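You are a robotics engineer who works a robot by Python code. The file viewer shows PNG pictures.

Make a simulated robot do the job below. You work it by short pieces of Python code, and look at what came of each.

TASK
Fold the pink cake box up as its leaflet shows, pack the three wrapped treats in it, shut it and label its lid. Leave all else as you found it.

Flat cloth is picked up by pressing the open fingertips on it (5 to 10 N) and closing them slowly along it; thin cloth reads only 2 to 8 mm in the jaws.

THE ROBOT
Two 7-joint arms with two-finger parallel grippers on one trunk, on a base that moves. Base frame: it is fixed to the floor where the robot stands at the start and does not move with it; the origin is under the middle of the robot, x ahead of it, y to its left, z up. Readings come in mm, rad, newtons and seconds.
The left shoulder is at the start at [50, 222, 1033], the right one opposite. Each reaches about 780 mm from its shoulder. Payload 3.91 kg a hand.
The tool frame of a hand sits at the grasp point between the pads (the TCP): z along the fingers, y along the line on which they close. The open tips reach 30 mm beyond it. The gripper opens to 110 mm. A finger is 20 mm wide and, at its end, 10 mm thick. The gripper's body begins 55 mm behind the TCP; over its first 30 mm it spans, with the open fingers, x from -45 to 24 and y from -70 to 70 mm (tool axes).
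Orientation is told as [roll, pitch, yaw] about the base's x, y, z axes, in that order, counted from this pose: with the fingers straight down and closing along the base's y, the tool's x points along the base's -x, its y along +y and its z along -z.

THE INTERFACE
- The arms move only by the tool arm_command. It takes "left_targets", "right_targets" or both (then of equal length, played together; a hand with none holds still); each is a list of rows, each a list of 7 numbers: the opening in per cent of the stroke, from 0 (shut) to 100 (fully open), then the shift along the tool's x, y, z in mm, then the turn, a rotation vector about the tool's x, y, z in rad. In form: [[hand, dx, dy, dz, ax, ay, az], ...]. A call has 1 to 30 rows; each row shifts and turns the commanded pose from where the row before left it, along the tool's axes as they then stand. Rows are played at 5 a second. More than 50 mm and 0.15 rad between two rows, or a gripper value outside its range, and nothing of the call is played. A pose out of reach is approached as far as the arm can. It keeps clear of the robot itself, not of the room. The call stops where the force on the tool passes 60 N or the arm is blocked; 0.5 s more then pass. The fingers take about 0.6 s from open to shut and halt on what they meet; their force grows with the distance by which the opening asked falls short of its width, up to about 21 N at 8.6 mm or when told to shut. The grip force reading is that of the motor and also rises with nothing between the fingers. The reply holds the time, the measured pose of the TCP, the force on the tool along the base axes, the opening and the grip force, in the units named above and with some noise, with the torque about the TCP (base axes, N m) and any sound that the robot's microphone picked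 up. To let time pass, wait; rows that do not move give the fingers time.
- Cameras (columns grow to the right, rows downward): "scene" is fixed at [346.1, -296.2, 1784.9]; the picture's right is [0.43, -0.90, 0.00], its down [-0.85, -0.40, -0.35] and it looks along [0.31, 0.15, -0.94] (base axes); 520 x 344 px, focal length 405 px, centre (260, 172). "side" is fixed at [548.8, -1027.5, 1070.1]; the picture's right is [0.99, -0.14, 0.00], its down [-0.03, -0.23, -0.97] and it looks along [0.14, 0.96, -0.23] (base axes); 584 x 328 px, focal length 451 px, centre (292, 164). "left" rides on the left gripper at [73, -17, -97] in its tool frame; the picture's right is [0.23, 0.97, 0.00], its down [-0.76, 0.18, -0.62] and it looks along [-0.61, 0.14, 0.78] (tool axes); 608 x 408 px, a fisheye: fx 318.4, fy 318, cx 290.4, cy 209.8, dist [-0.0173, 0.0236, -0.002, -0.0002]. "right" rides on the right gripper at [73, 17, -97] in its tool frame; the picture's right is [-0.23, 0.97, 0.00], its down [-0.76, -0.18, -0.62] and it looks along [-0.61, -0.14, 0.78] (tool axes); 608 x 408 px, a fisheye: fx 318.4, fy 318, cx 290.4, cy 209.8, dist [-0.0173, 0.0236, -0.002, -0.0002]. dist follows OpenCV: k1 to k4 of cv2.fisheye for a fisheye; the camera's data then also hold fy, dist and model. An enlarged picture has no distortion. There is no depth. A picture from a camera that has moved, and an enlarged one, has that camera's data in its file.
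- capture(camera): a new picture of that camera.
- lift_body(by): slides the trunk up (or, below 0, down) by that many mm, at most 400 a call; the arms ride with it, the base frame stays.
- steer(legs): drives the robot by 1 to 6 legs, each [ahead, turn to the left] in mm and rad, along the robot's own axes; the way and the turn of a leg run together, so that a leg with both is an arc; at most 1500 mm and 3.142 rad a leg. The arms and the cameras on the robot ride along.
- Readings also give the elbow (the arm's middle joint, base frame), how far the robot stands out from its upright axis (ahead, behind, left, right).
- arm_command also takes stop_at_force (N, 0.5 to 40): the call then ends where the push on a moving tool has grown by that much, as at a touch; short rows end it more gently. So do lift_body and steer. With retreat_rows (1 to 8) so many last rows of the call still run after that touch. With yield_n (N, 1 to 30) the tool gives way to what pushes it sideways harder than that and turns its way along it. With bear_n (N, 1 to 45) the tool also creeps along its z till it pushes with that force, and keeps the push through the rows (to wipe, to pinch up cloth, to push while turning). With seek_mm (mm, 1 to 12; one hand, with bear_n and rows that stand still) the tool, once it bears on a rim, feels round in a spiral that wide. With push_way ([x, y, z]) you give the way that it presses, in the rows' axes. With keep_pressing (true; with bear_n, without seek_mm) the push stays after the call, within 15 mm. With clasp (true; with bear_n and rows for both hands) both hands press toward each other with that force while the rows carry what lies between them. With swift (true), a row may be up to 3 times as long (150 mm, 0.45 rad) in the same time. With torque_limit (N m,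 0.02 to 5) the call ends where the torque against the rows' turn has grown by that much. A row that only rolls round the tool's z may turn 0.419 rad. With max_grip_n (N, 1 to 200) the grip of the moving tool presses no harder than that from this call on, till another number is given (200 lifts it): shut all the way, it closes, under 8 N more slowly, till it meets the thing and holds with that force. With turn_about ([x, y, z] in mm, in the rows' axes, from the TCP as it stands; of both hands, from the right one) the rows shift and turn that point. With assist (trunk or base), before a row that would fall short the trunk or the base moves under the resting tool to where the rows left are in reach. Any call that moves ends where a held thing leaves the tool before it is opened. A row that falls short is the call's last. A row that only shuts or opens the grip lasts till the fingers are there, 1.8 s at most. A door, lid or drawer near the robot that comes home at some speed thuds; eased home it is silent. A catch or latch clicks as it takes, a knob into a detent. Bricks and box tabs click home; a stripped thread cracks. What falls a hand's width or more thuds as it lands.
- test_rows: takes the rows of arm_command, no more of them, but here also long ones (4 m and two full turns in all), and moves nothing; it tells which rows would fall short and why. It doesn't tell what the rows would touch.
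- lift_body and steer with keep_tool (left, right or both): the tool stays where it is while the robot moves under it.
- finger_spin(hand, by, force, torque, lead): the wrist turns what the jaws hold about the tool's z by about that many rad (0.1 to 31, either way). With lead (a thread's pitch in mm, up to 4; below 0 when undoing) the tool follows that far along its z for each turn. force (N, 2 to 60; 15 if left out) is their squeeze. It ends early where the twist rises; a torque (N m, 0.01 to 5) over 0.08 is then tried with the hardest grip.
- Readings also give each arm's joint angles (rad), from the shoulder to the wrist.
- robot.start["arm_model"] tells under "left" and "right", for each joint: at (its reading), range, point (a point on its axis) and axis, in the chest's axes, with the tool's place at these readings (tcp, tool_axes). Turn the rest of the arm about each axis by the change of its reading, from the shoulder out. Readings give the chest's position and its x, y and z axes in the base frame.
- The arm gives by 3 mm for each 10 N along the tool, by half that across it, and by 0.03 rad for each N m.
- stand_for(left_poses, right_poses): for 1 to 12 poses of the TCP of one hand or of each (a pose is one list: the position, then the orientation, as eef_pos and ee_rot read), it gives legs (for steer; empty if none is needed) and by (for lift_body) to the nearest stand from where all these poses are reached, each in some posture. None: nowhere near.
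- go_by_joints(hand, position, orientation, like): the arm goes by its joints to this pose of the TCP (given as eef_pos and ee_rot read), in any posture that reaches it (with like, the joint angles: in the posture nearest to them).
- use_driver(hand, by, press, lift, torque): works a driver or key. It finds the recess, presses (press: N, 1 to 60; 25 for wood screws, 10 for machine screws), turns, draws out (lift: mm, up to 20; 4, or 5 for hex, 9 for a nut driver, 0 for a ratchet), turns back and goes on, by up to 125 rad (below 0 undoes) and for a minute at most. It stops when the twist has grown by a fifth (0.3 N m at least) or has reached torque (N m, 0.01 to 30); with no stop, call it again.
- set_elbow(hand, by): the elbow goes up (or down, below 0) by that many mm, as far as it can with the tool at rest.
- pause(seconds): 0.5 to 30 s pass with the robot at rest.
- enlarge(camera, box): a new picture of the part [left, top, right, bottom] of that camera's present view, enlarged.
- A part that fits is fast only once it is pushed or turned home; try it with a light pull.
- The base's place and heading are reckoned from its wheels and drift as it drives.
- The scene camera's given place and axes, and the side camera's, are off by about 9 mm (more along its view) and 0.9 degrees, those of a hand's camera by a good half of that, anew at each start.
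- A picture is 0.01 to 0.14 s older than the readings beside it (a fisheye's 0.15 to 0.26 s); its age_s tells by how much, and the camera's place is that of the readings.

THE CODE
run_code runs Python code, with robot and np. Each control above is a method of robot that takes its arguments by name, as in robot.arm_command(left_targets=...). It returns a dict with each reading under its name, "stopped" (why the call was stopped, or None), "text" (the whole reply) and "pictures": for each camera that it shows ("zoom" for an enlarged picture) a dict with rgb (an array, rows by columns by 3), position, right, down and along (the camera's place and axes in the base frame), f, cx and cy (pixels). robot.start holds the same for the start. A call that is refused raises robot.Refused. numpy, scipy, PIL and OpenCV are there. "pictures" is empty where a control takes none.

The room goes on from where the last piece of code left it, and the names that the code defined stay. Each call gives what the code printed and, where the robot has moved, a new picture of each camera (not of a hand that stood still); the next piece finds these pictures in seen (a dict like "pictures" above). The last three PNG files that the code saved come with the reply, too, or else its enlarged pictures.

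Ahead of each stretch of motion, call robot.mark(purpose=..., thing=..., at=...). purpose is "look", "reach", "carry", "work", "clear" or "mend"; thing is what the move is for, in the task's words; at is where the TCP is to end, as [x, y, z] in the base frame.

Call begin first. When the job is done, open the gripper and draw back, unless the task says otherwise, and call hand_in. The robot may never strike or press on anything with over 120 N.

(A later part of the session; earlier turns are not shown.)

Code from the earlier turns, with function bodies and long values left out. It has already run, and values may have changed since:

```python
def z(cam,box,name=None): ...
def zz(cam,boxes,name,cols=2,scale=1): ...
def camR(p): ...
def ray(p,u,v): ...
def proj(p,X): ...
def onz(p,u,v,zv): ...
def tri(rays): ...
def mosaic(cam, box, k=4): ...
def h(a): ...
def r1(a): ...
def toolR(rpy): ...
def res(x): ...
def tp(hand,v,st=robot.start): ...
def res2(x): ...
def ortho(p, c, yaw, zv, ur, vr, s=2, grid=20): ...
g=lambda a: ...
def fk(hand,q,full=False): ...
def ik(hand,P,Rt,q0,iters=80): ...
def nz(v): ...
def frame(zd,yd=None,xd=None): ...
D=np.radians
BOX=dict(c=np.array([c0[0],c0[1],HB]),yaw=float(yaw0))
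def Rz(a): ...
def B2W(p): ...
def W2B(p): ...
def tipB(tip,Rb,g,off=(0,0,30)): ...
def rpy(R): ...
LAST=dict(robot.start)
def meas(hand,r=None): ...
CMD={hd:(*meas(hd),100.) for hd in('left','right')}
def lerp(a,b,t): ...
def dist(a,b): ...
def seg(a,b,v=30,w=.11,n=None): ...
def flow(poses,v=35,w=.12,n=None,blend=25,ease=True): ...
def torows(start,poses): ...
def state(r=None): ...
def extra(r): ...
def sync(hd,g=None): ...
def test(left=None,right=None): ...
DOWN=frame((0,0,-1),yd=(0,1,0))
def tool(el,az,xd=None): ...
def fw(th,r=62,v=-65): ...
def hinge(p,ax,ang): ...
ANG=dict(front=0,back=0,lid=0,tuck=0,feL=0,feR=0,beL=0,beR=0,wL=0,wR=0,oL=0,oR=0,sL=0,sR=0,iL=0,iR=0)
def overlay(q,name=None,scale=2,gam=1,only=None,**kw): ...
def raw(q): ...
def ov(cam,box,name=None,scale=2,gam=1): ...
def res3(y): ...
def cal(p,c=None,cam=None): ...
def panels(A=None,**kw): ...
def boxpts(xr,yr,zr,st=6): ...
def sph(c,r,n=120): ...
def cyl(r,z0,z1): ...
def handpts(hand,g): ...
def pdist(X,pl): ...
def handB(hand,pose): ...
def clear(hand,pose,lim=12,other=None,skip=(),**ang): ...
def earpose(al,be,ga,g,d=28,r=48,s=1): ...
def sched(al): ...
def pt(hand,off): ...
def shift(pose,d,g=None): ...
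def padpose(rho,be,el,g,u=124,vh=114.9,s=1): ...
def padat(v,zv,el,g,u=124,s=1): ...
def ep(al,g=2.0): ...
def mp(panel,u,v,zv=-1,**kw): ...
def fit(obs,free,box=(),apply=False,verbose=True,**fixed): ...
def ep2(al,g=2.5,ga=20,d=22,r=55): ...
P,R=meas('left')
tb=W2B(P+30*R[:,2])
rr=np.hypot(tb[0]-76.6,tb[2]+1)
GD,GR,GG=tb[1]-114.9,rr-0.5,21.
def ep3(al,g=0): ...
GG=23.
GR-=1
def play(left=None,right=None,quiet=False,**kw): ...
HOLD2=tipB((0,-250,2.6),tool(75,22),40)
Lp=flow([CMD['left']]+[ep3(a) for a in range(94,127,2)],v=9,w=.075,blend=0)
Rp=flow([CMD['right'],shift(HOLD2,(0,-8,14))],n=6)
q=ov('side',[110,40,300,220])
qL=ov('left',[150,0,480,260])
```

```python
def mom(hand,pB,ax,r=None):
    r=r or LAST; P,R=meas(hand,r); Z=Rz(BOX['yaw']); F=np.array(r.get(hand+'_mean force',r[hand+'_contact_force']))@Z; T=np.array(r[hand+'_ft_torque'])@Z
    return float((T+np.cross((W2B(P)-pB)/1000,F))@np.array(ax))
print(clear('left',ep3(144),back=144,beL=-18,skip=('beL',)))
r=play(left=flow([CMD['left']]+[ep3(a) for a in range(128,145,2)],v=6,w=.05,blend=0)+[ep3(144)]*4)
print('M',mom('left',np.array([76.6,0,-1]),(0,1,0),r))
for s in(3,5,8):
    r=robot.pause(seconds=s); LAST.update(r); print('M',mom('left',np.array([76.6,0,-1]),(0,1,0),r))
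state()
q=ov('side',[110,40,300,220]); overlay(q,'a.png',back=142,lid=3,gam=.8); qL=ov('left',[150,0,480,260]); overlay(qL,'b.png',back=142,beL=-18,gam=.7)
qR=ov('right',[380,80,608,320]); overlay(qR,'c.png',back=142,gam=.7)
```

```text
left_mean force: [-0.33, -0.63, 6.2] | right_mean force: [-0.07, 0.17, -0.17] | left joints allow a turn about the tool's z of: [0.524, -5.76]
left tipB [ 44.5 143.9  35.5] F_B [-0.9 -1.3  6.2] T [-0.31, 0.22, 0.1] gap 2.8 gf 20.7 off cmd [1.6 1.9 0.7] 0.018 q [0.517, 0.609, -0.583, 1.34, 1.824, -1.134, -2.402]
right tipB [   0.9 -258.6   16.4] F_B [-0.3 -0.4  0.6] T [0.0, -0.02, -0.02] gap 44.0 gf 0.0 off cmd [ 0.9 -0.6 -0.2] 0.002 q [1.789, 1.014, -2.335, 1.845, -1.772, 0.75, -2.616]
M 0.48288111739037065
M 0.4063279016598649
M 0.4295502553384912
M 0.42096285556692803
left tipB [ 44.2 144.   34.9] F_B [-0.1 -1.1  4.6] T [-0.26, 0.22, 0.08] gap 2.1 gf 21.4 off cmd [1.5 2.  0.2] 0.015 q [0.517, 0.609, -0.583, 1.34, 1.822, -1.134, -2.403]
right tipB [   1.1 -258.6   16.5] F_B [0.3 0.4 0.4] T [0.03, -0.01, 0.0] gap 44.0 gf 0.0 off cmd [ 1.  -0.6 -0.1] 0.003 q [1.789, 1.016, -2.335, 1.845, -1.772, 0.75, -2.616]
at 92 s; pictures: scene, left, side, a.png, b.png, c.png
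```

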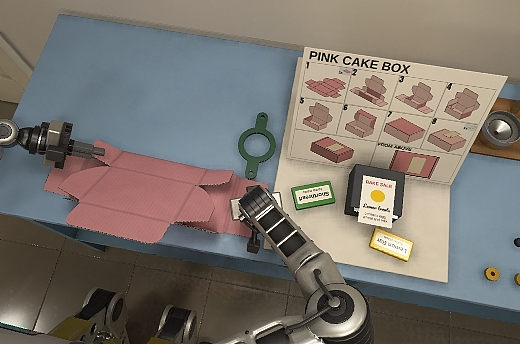

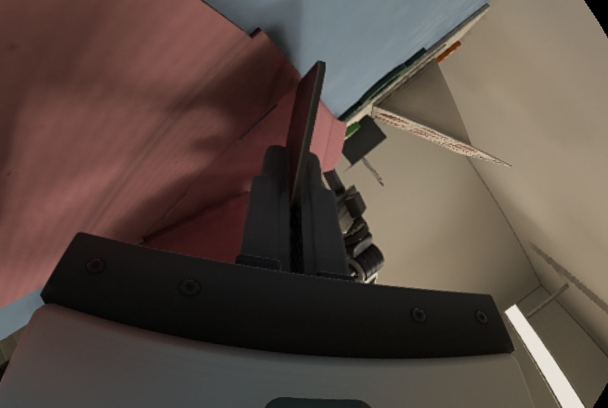

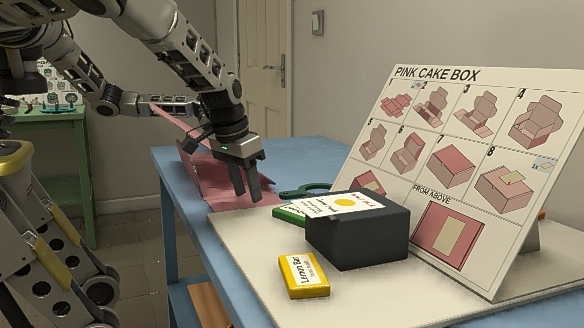

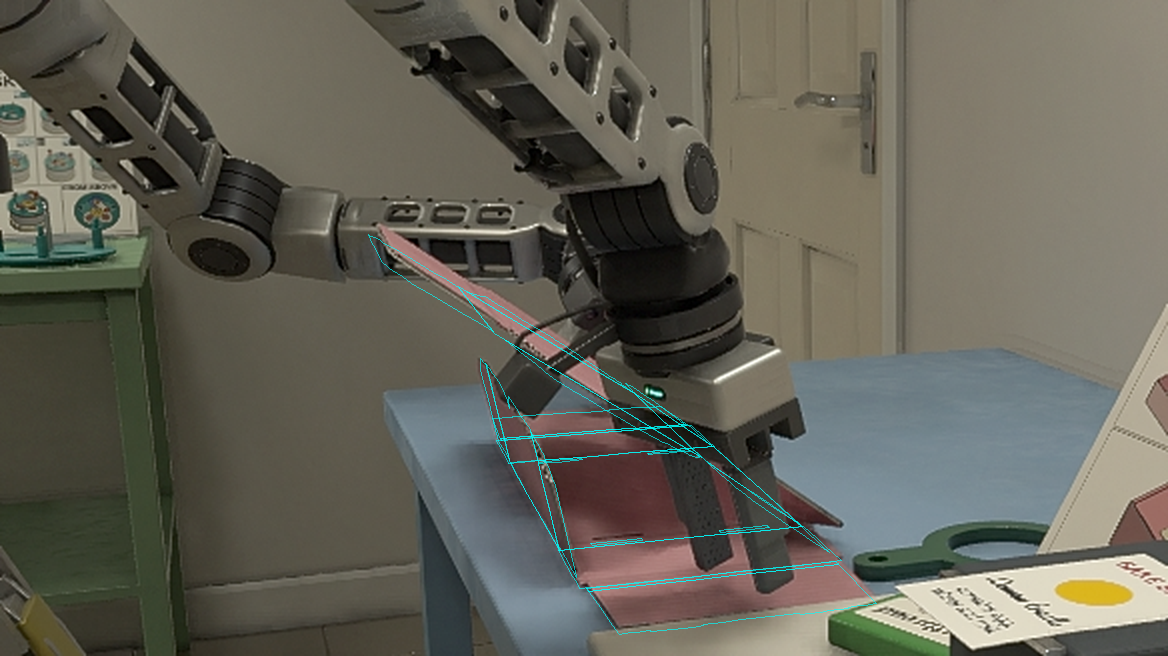

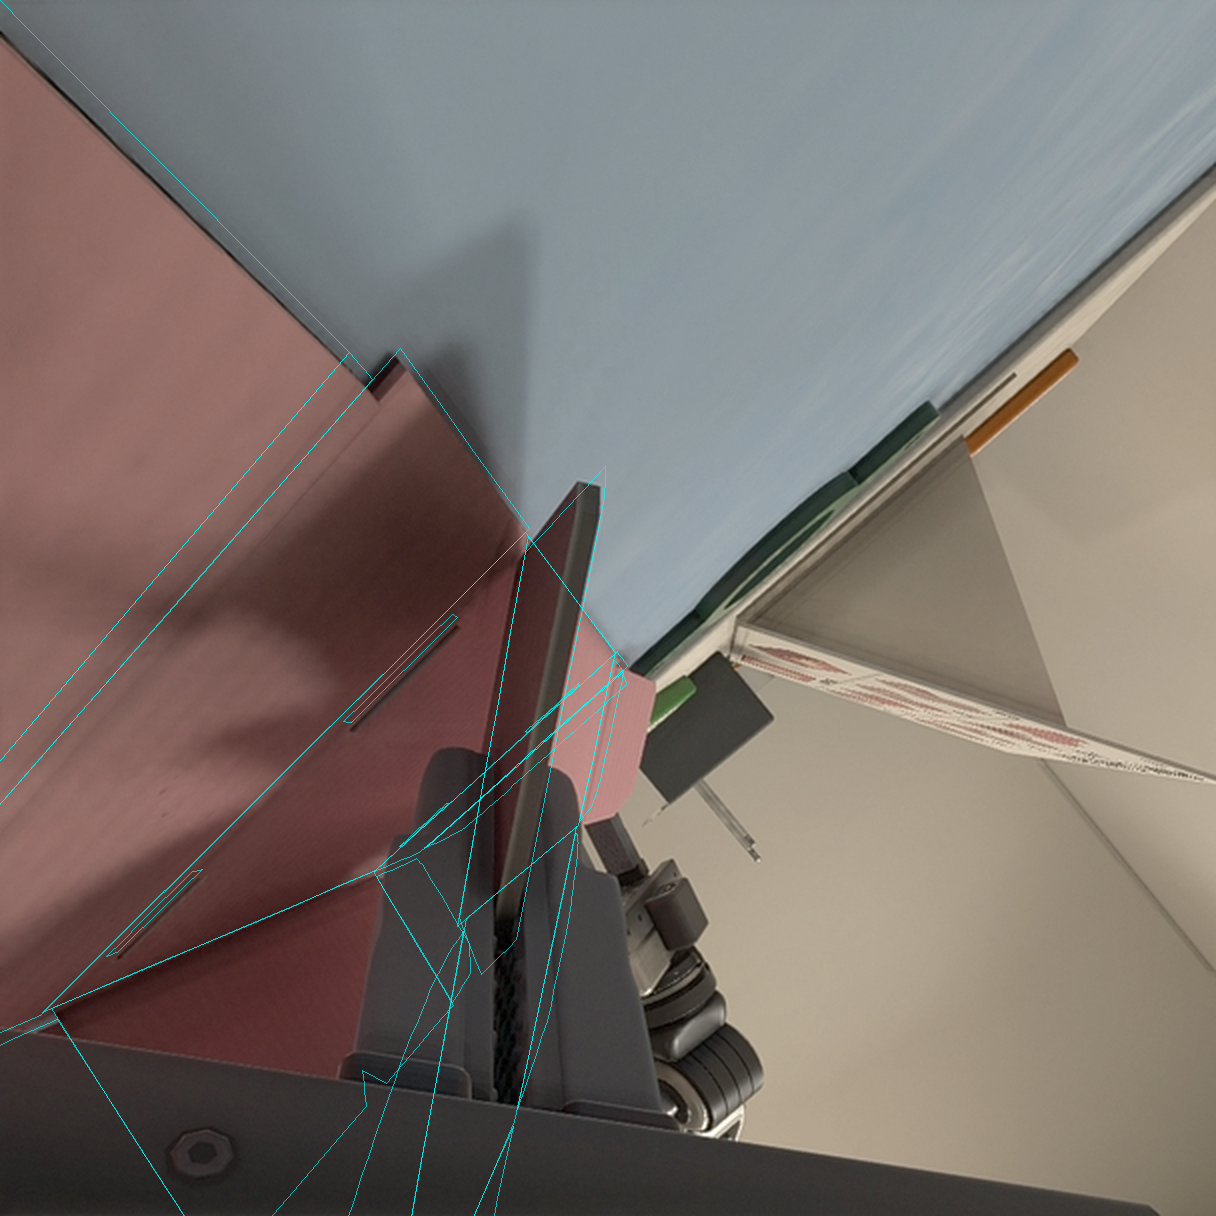

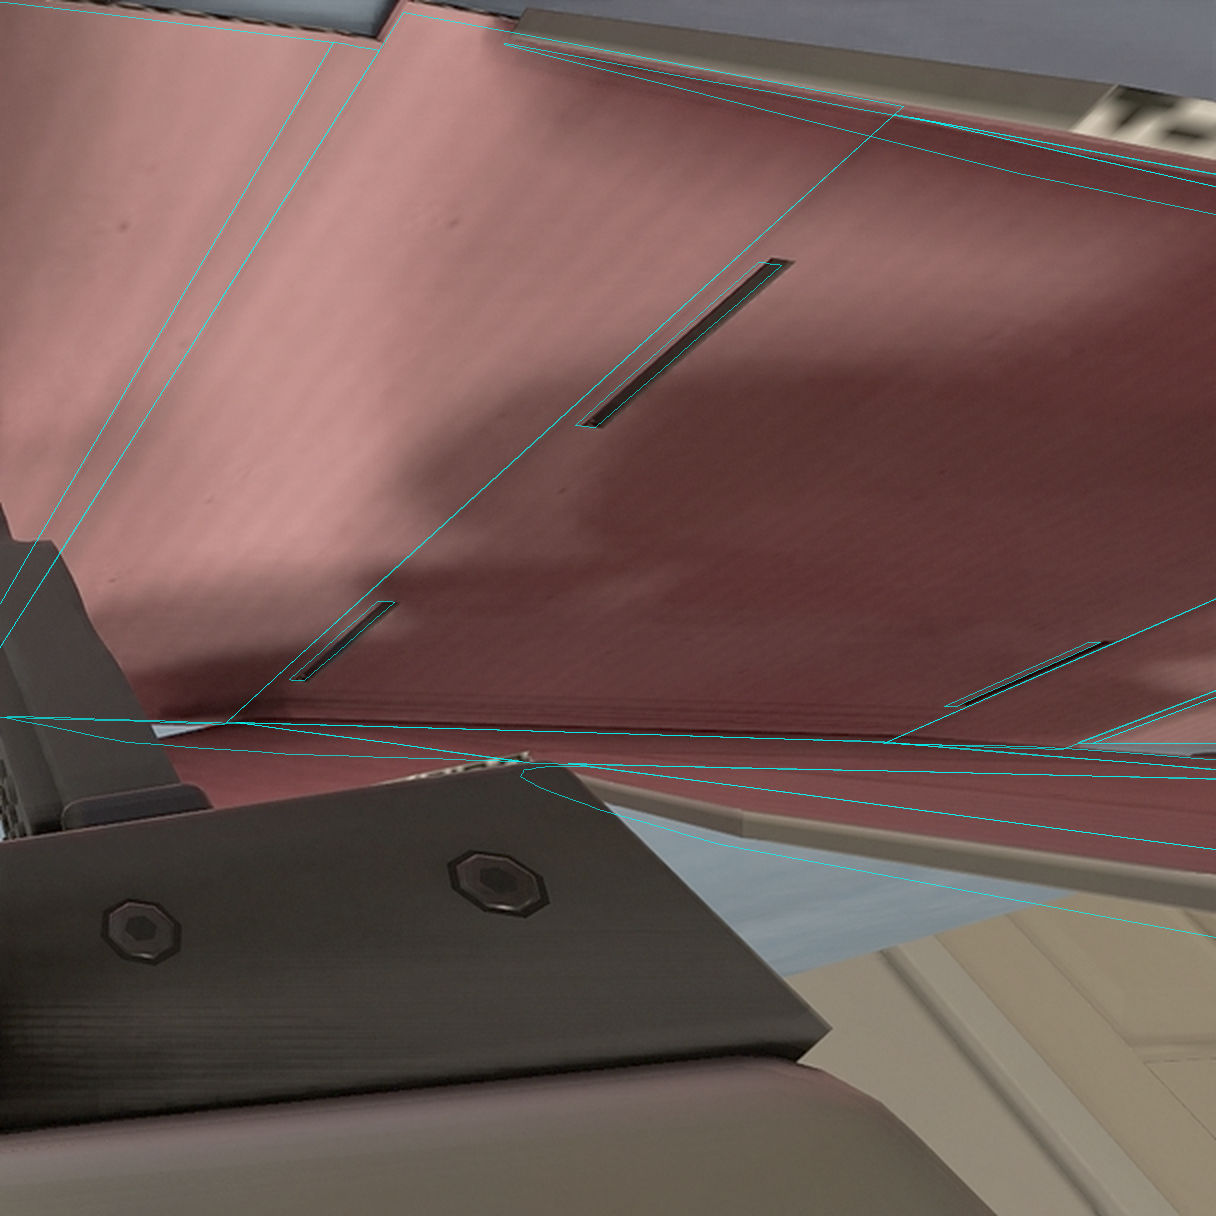

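```python
robot.mark(purpose='work',thing='stand the back wall of the pink cake box upright',at=[float(v) for v in ep3(84)[0]])
Lp=flow([CMD['left']]+[ep3(a) for a in range(142,83,-2)],v=12,w=.1,blend=0)
HOLD2=tipB((0,-240,2.6),tool(78,22),48)
Rp=[CMD['right']]*5+flow([CMD['right'],shift(HOLD2,(0,0,12)),shift(HOLD2,(0,0,5))],n=6)
r=play(Lp,Rp,quiet=True)
r=play(right=[CMD['right']]*5,bear_n=20,keep_pressing=True)
r=play(left=[ep3(84,14)]*2)
q=ov('side',[150,20,340,210]); overlay(q,'a.png',back=84,gam=.8); qL=ov('left',[150,0,480,260]); overlay(qL,'b.png',back=84,gam=.7)
qS=ov('scene',[30,60,280,250]); overlay(qS,'c.png',back=84,scale=2.5);
```

```text
left joints allow a turn about the tool's z of: [1.396, -4.712] | right joints allow a turn about the tool's z of: [5.585, -0.349]
left_mean force: [1.22, 0.36, 2.11] | right_mean force: [-3.76, -3.53, 12.04] | right joints allow a turn about the tool's z of: [5.585, -0.349]
left tipB [ 80.8 145.7  46. ] F_B [0.5 0.6 2.3] T [0.07, -0.05, 0.08] gap 2.5 gf 20.5 off cmd [ 0.4  2.2 -1.1] 0.006 q [0.777, 0.463, -0.663, 0.878, 1.941, -1.386, -1.522]
right tipB [   2.3 -240.5    3.4] F_B [-7.5 -4.8 17.5] T [-0.26, 0.16, 0.05] gap 52.1 gf 0.0 off cmd [0. 0. 0.] 0.0 q [1.613, 0.967, -2.143, 1.785, -1.785, 0.864, -2.613]
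left_mean force: [0.45, 0.2, 0.32] | right_mean force: [-5.76, -5.77, 17.69] | left joints allow a turn about the tool's z of: [1.396, -4.712]
left tipB [ 81.4 144.2  47.1] F_B [-0.  -0.2 -1.1] T [0.02, 0.0, 0.03] gap 15.4 gf 0.1 off cmd [ 1.   0.7 -0. ] 0.009 q [0.782, 0.457, -0.663, 0.869, 1.943, -1.389, -1.52]
right tipB [   2.6 -240.2    3.4] F_B [-6.  -4.6 17.9] T [-0.21, 0.2, 0.03] gap 52.1 gf 0.0 off cmd [0.3 0.3 0. ] 0.0 q [1.613, 0.967, -2.143, 1.785, -1.785, 0.864, -2.613]
at 98 s; pictures: scene, right, left, side, a.png, b.png, c.png
```

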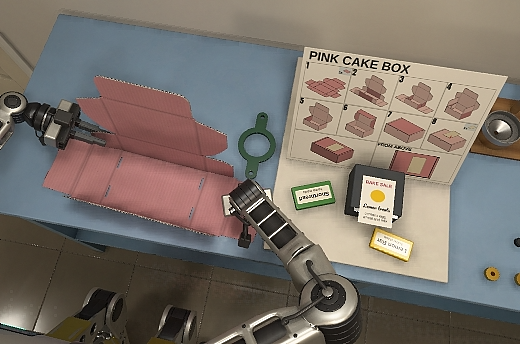

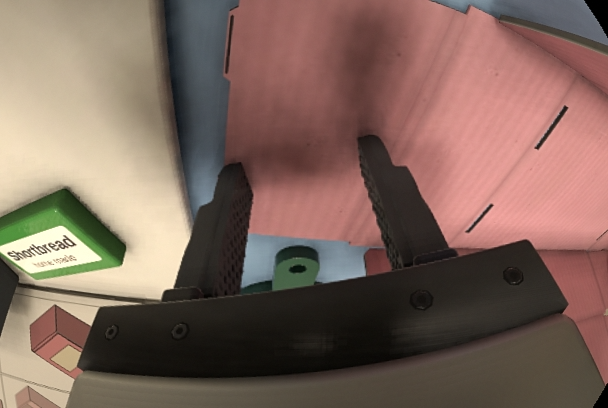

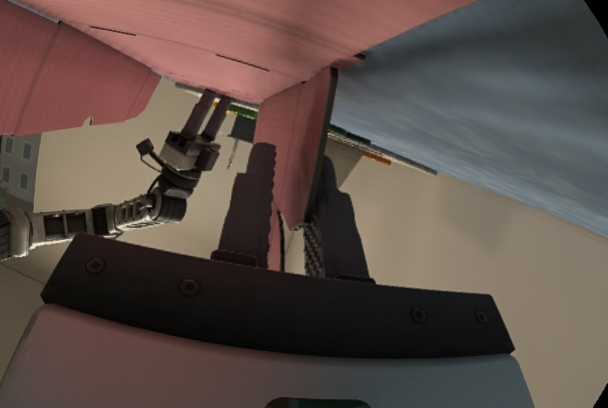

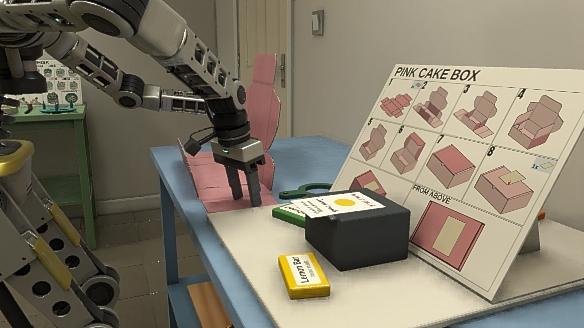

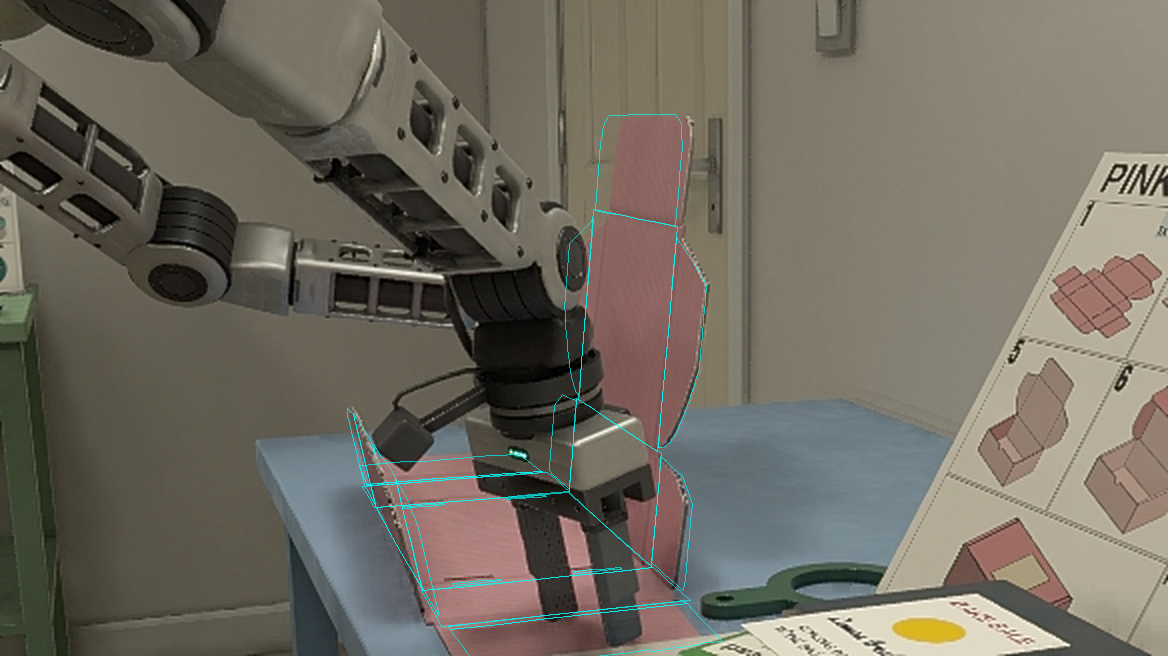

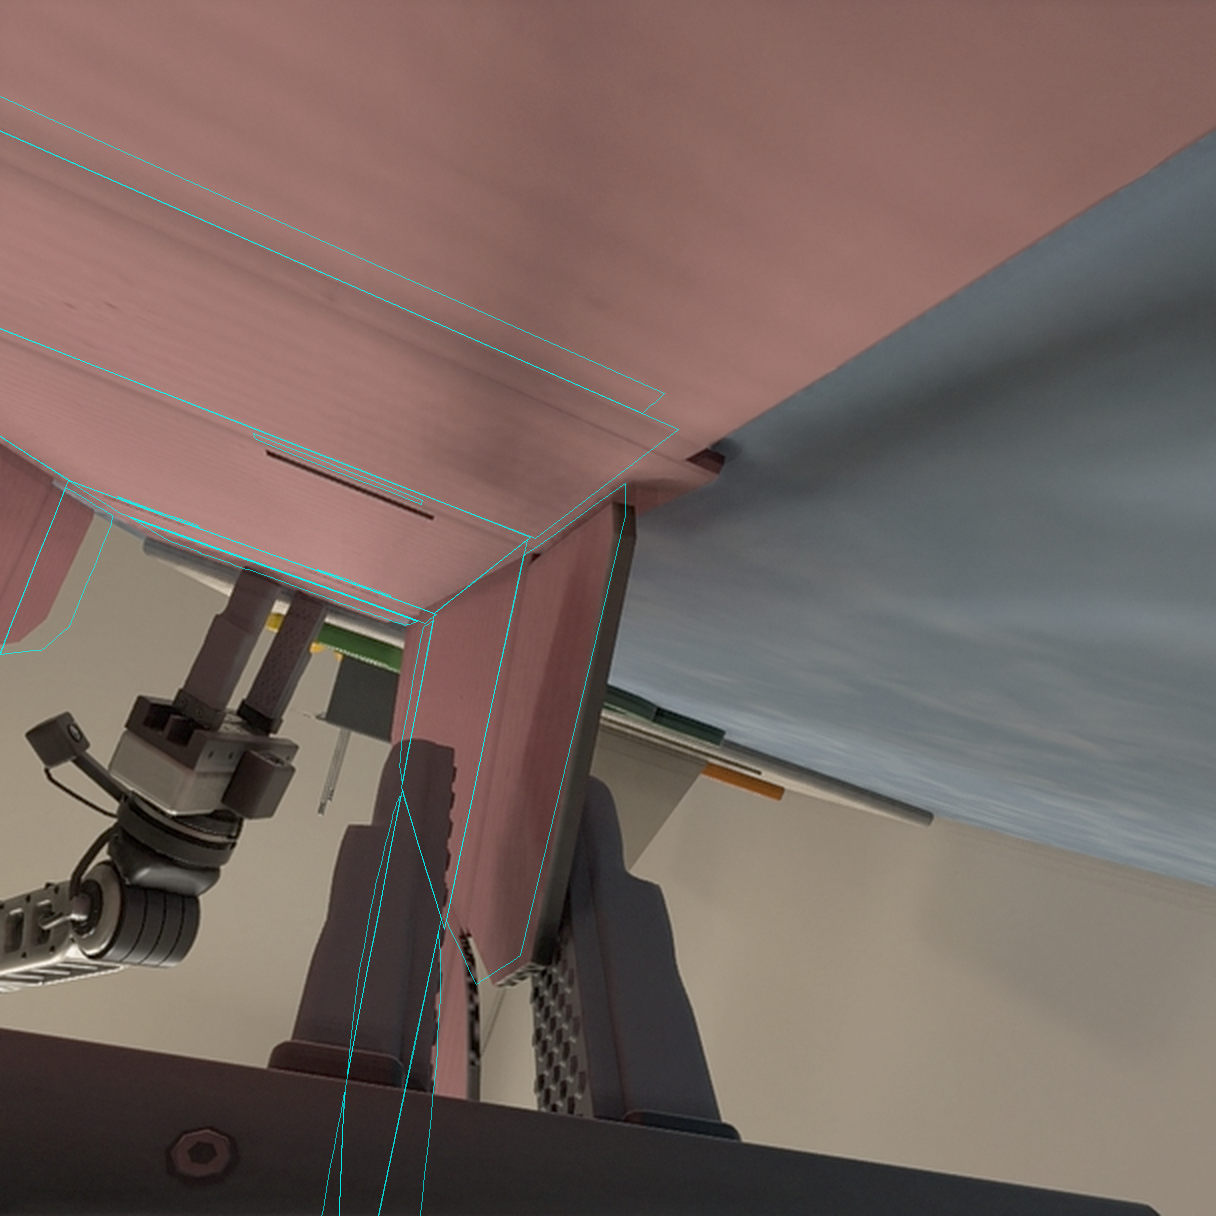

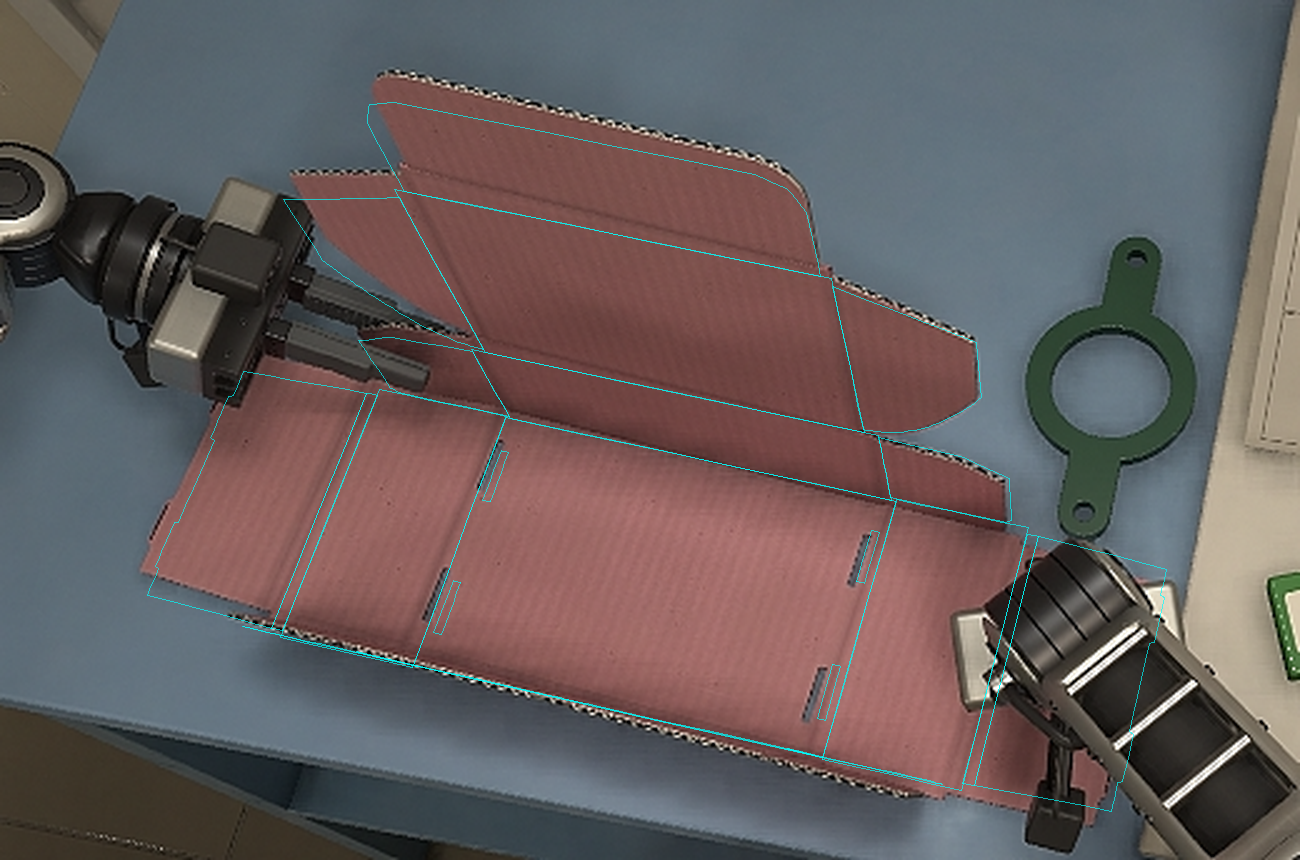

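```python
fit([(qS,(490,466),2.5,'base',(40.75,111.75,0)),(qS,(437,594),2.5,'base',(-40.75,111.75,0)),(qS,(860,559),2.5,'base',(40.75,-111.75,0)),(qS,(816,693),2.5,'base',(-40.75,-111.75,0)),(qS,(141,572),2.5,'iL',(-71,279.5,0)),
(qS,(401,166),2.5,'lid',(305,107.5)),(qS,(831,268),2.5,'lid',(305,-107.5)),(qS,(292,172),2.5,'wL',(274,176)),(qS,(975,338),2.5,'wR',(274,-176)),(qS,(1006,478),2.5,'beR',(137,-187.5)),
(qL,(433,517),2,'base',(56.5,112,0)),(qL,(267,452),2,'base',(25,112,0)),(qL,(724,457),2,'oL',(78,197,0))],dict(back=82,lid=0),box=('u','v','yaw'),apply=True)
AB=ANG['back']
def ef(be,g=7):
    return earpose(AB+1,be,np.interp(be,[0,15,50,90],[23,26,55,61]),g,d=np.interp(be,[0,60,138],[28,40,44]),r=np.interp(be,[0,60],[48,44]))
for be in list(range(0,141,14)): print(be,clear('left',ef(be),lim=14,other=CMD['right'],beL=be,skip=('beL',)))
test([ef(b) for b in range(10,141,10)])
```

```text
{'back': 78.5, 'lid': 5.1, 'u': 0.9, 'v': 5.6, 'yaw': -2.0} res mm [ 0.7  0.5  0.5  1.5 -0.4  0.2 -0.6  0.5 -0.1  1.4  0.3 -0.   0.   0.1  0.4  0.9 -0.2 -0.5 -0.8 -0.2  2.7 -0.7  2.  -1.2  3.4  0.6]
0 cam/table 13
14 
28 
42 
56 
70 
84 
98 
112 
126 body/lid 9
140 f-/back 12, body/lid -1
left 14 every row is in reach
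at 98 s; pictures: scene, side
```

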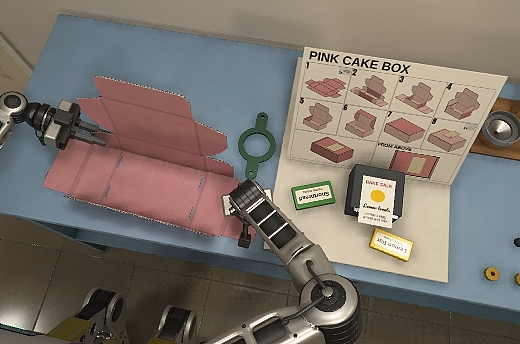

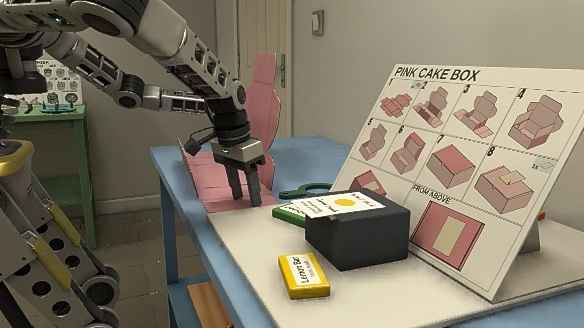

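```python
fit([(qS,(490,466),2.5,'base',(40.75,111.75,0)),(qS,(437,594),2.5,'base',(-40.75,111.75,0)),(qS,(860,559),2.5,'base',(40.75,-111.75,0)),(qS,(816,693),2.5,'base',(-40.75,-111.75,0)),
(qS,(401,166),2.5,'lid',(305,107.5)),(qS,(831,268),2.5,'lid',(305,-107.5)),(qS,(292,172),2.5,'wL',(274,176)),(qS,(975,338),2.5,'wR',(274,-176)),(qS,(1006,478),2.5,'beR',(137,-187.5)),(qS,(470,336),2.5,'back',(155,115.5)),
(q,(708,287),2,'wR',(274,-176)),(q,(682,230),2,'lid',(305,-107.5)),(q,(688,497),2,'beR',(137,-187.5)),(q,(679,588),2,'beR',(84,-187.5)),(q,(660,449),2,'back',(155,-115.5))],dict(back=82,lid=0,beR=0),box=('u','v','yaw'))
ANG.update(back=81,lid=2); AB=81
def roll(ps,a): return (ps[0],ps[1]@Rz(D(a)),ps[2])
def ef(be,s=1):
    ps=earpose(AB+1,be,np.interp(be,[0,15,50,90,138],[23,26,55,61,58]),np.interp(be,[0,20,110,138],[12,7,7,9]),d=np.interp(be,[0,60,138],[28,40,44]),r=np.interp(be,[0,60],[48,44]),s=s)
    return roll(ps,s*np.interp(be,[110,138],[0,14]))
for be in (5,112,126,138): print(be,clear('left',ef(be),lim=14,other=CMD['right'],beL=be,skip=('beL',)))
```

```text
{'back': 82.1, 'lid': -0.3, 'beR': -1.9, 'u': 0.6, 'v': 0.3, 'yaw': -0.1} res mm [ 0.8 -0.4  0.5  0.6 -0.5 -0.2 -0.9  0.1  0.1 -0.3 -0.2  0.2 -0.2  1.3 -0.7  0.5 -1.4  0.8  1.2 -0.1  0.4 -1.2  1.9 -1.4  0.9  4.5  0.1 -1.8 -0.2  3.1]
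5 
112 
126 
138 f-/back 13, body/lid 3
at 98 s; pictures: none, as the robot has not moved
```

```python
ANG.update(back=82,lid=0); AB=82
robot.mark(purpose='work',thing='back left ear of the pink cake box',at=[float(v) for v in ef(138)[0]])
p=flow([CMD['left']]+[ef(b) for b in range(6,139,3)],v=18,w=.12,blend=0); print(len(p))
r=play(left=p+[p[-1]]*4)
qS=ov('scene',[30,60,280,250]); overlay(qS,'c.png',beL=135,scale=2.5);qL=ov('left',[130,0,480,280]); overlay(qL,'b.png',beL=135,gam=.7);
```

```text
21
left_mean force: [-0.52, 1.1, 0.06] | right_mean force: [-4.2, -5.27, 17.76] | left joints allow a turn about the tool's z of: [4.887, -2.094]
left tipB [57.1 85.4 46.8] F_B [-0.8  1.1 -0.4] T [0.07, 0.0, 0.04] gap 9.0 gf 0.6 off cmd [4.5 3.2 0.6] 0.004 q [0.969, 0.03, -1.119, 1.283, 0.403, -1.93, 1.454]
right tipB [  10.3 -245.4    3.4] F_B [-5.  -4.  17.8] T [-0.09, 0.26, 0.12] gap 52.1 gf 0.1 off cmd [0.3 0.5 0. ] 0.005 q [1.618, 0.972, -2.142, 1.794, -1.794, 0.864, -2.606]
at 103 s; pictures: scene, left, side, c.png, b.png
```

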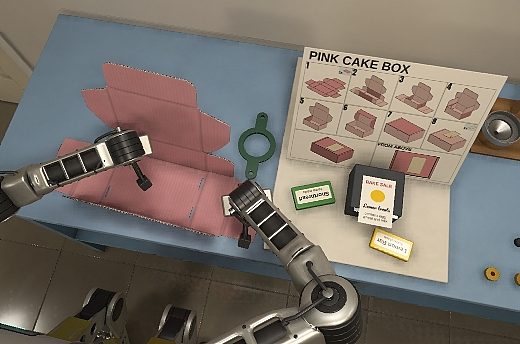

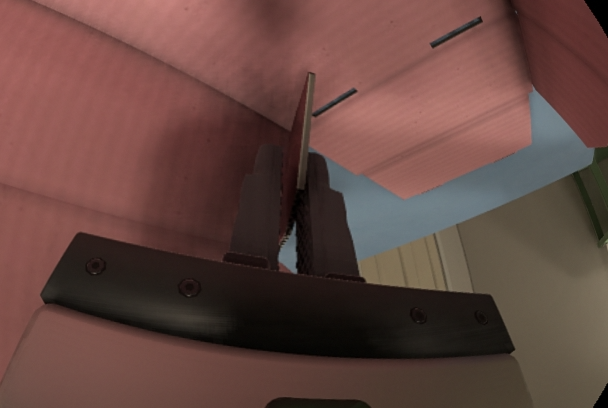

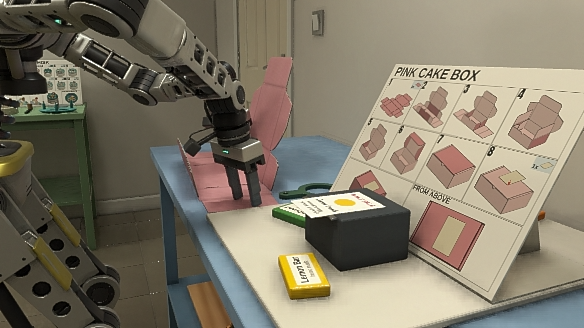

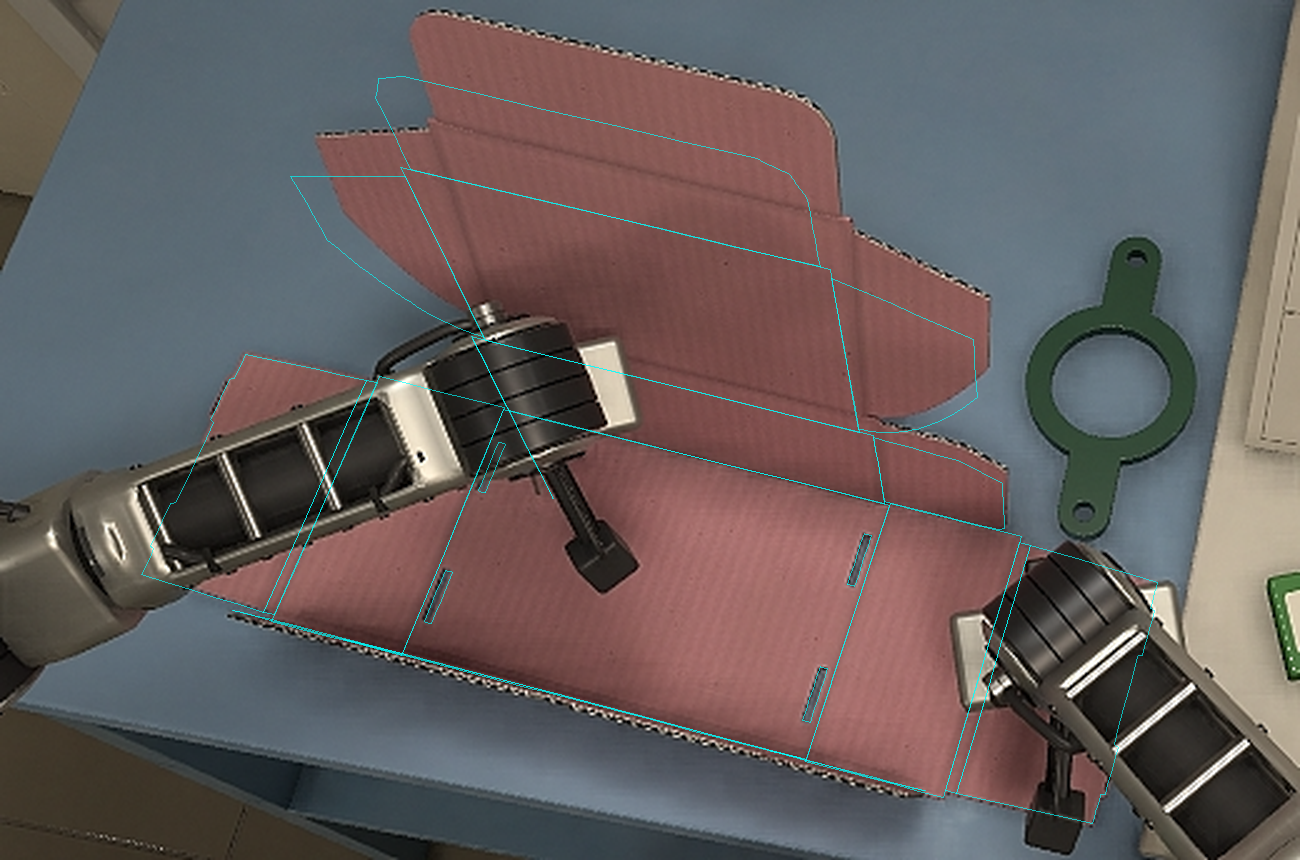

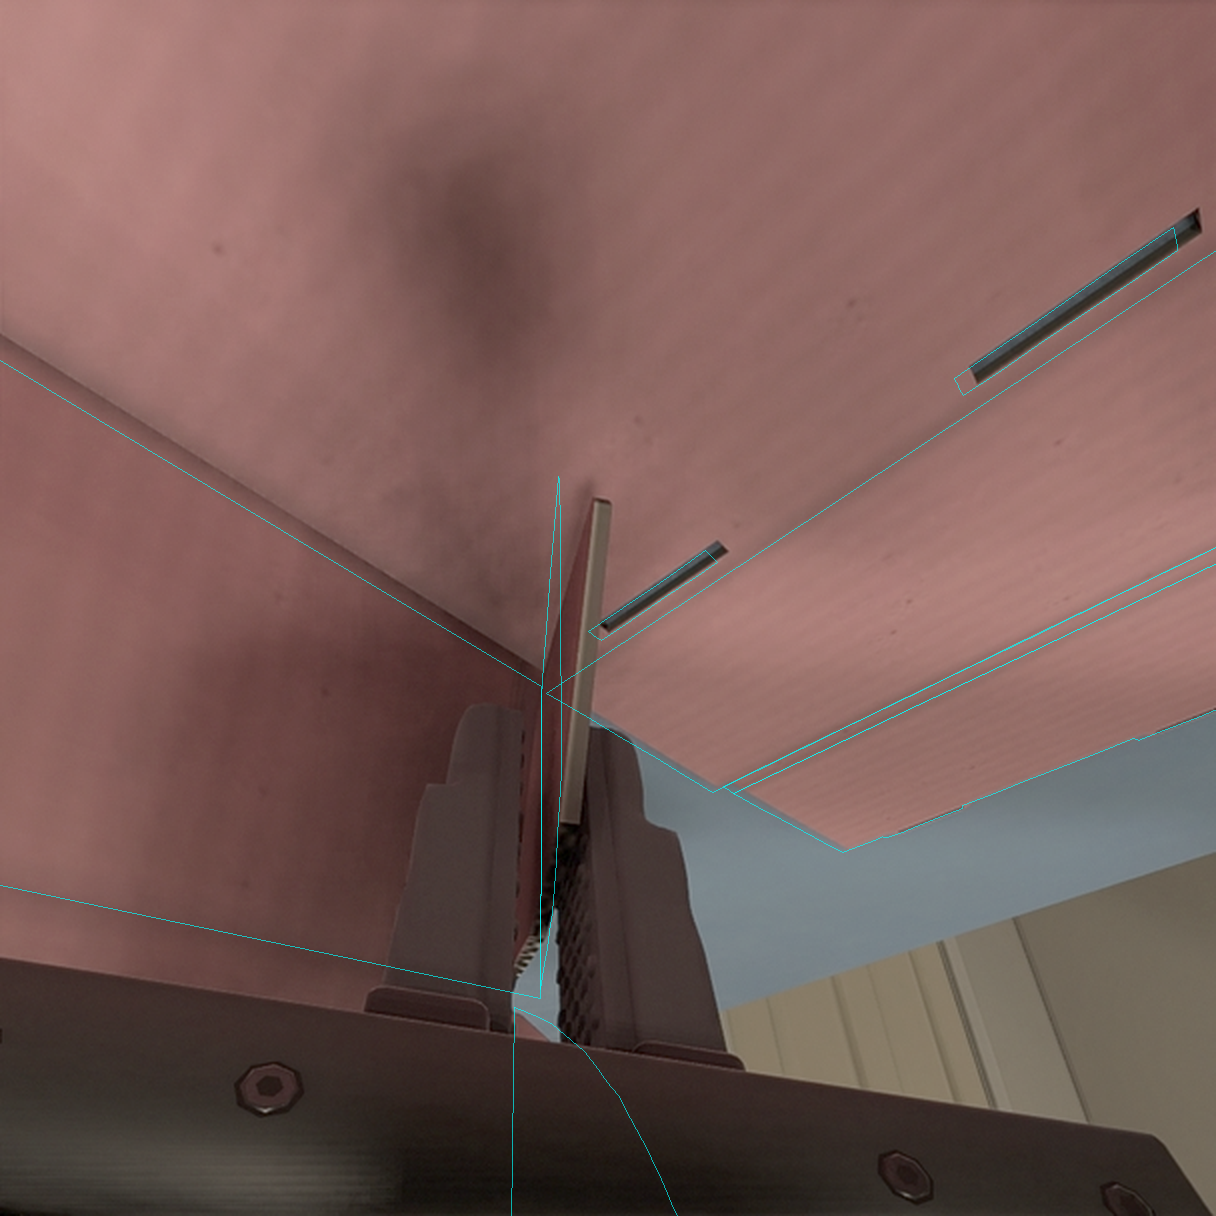

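```python
fit([(qL,(601,500),2,'beL',(82,186)),(qL,(571,823),2,'beL',(137,187.5)),(qL,(722,546),2,'base',(25,112,0)),(qL,(606,628),2,'base',(56.5,112,0)),(qL,(975,375),2,'base',(-25,112,0)),(qL,(1200,220),2,'base',(-56.5,112,0))],dict(beL=130),box=('u','v'),back=77)
fit([(qS,(430,120),2.5,'lid',(305,107.5)),(qS,(851,218),2.5,'lid',(305,-107.5)),(qS,(317,135),2.5,'wL',(274,176)),(qS,(990,297),2.5,'wR',(274,-176)),(qS,(1007,468),2.5,'beR',(137,-187.5)),(qS,(877,419),2.5,'back',(155,-115.5))],dict(back=78,lid=0,beR=0))
```

```text
{'beL': 130.6, 'u': -2.8, 'v': -1.3} res mm [-0.6 -2.2  1.4 -2.6 -0.1  0.8 -0.9  0.7  0.2  0.   0.2  0.3]
{'back': 74.0, 'lid': -0.2, 'beR': -1.6} res mm [ 0.3 -0.   0.8  0.6  0.3  0.9 -0.  -0.4  0.4  0.1  1.5  0.4]
at 103 s; pictures: none, as the robot has not moved
```

```python
p=[shift(ef(b),(-2,-2,0)) for b in(141,145)]
r=play(left=p+[p[-1]]*8,quiet=True)
def efo(be,g): 
    ps=shift(ef(be),(-4,-2,0)); return (ps[0],ps[1],g)
p=flow([CMD['left']]+[efo(b,np.interp(b,[85,140],[26,9])) for b in range(140,84,-5)],v=20,w=.13,blend=0)
robot.mark(purpose='clear',thing='back left ear of the pink cake box',at=[float(v) for v in p[-1][0]])
r=play(left=p+[p[-1]]*2)
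qS=ov('scene',[30,60,280,250]); overlay(qS,'c.png',beL=80,scale=2.5);qL=ov('left',[130,0,480,280]); overlay(qL,'b.png',beL=80,gam=.7);
```

```text
left_mean force: [-0.38, 1.02, 0.24] | right_mean force: [-4.17, -5.31, 17.59] | left joints allow a turn about the tool's z of: [4.887, -1.92]
left_mean force: [0.36, 0.23, 0.13] | right_mean force: [-4.11, -5.58, 17.83] | left joints allow a turn about the tool's z of: [4.363, -2.793]
left tipB [ 39.2 117.4  47.9] F_B [-0.6 -0.3 -0.4] T [-0.02, 0.0, -0.03] gap 28.7 gf 0.0 off cmd [2.1 0.8 0.3] 0.008 q [0.853, 0.475, -1.049, 1.778, 0.663, -1.559, 0.908]
right tipB [  10.4 -245.4    3.5] F_B [-5.7 -4.5 18.1] T [-0.14, 0.24, 0.05] gap 52.1 gf 0.0 off cmd [0.3 0.5 0. ] 0.006 q [1.618, 0.972, -2.142, 1.794, -1.794, 0.866, -2.606]
at 107 s; pictures: scene, left, side, c.png, b.png
```

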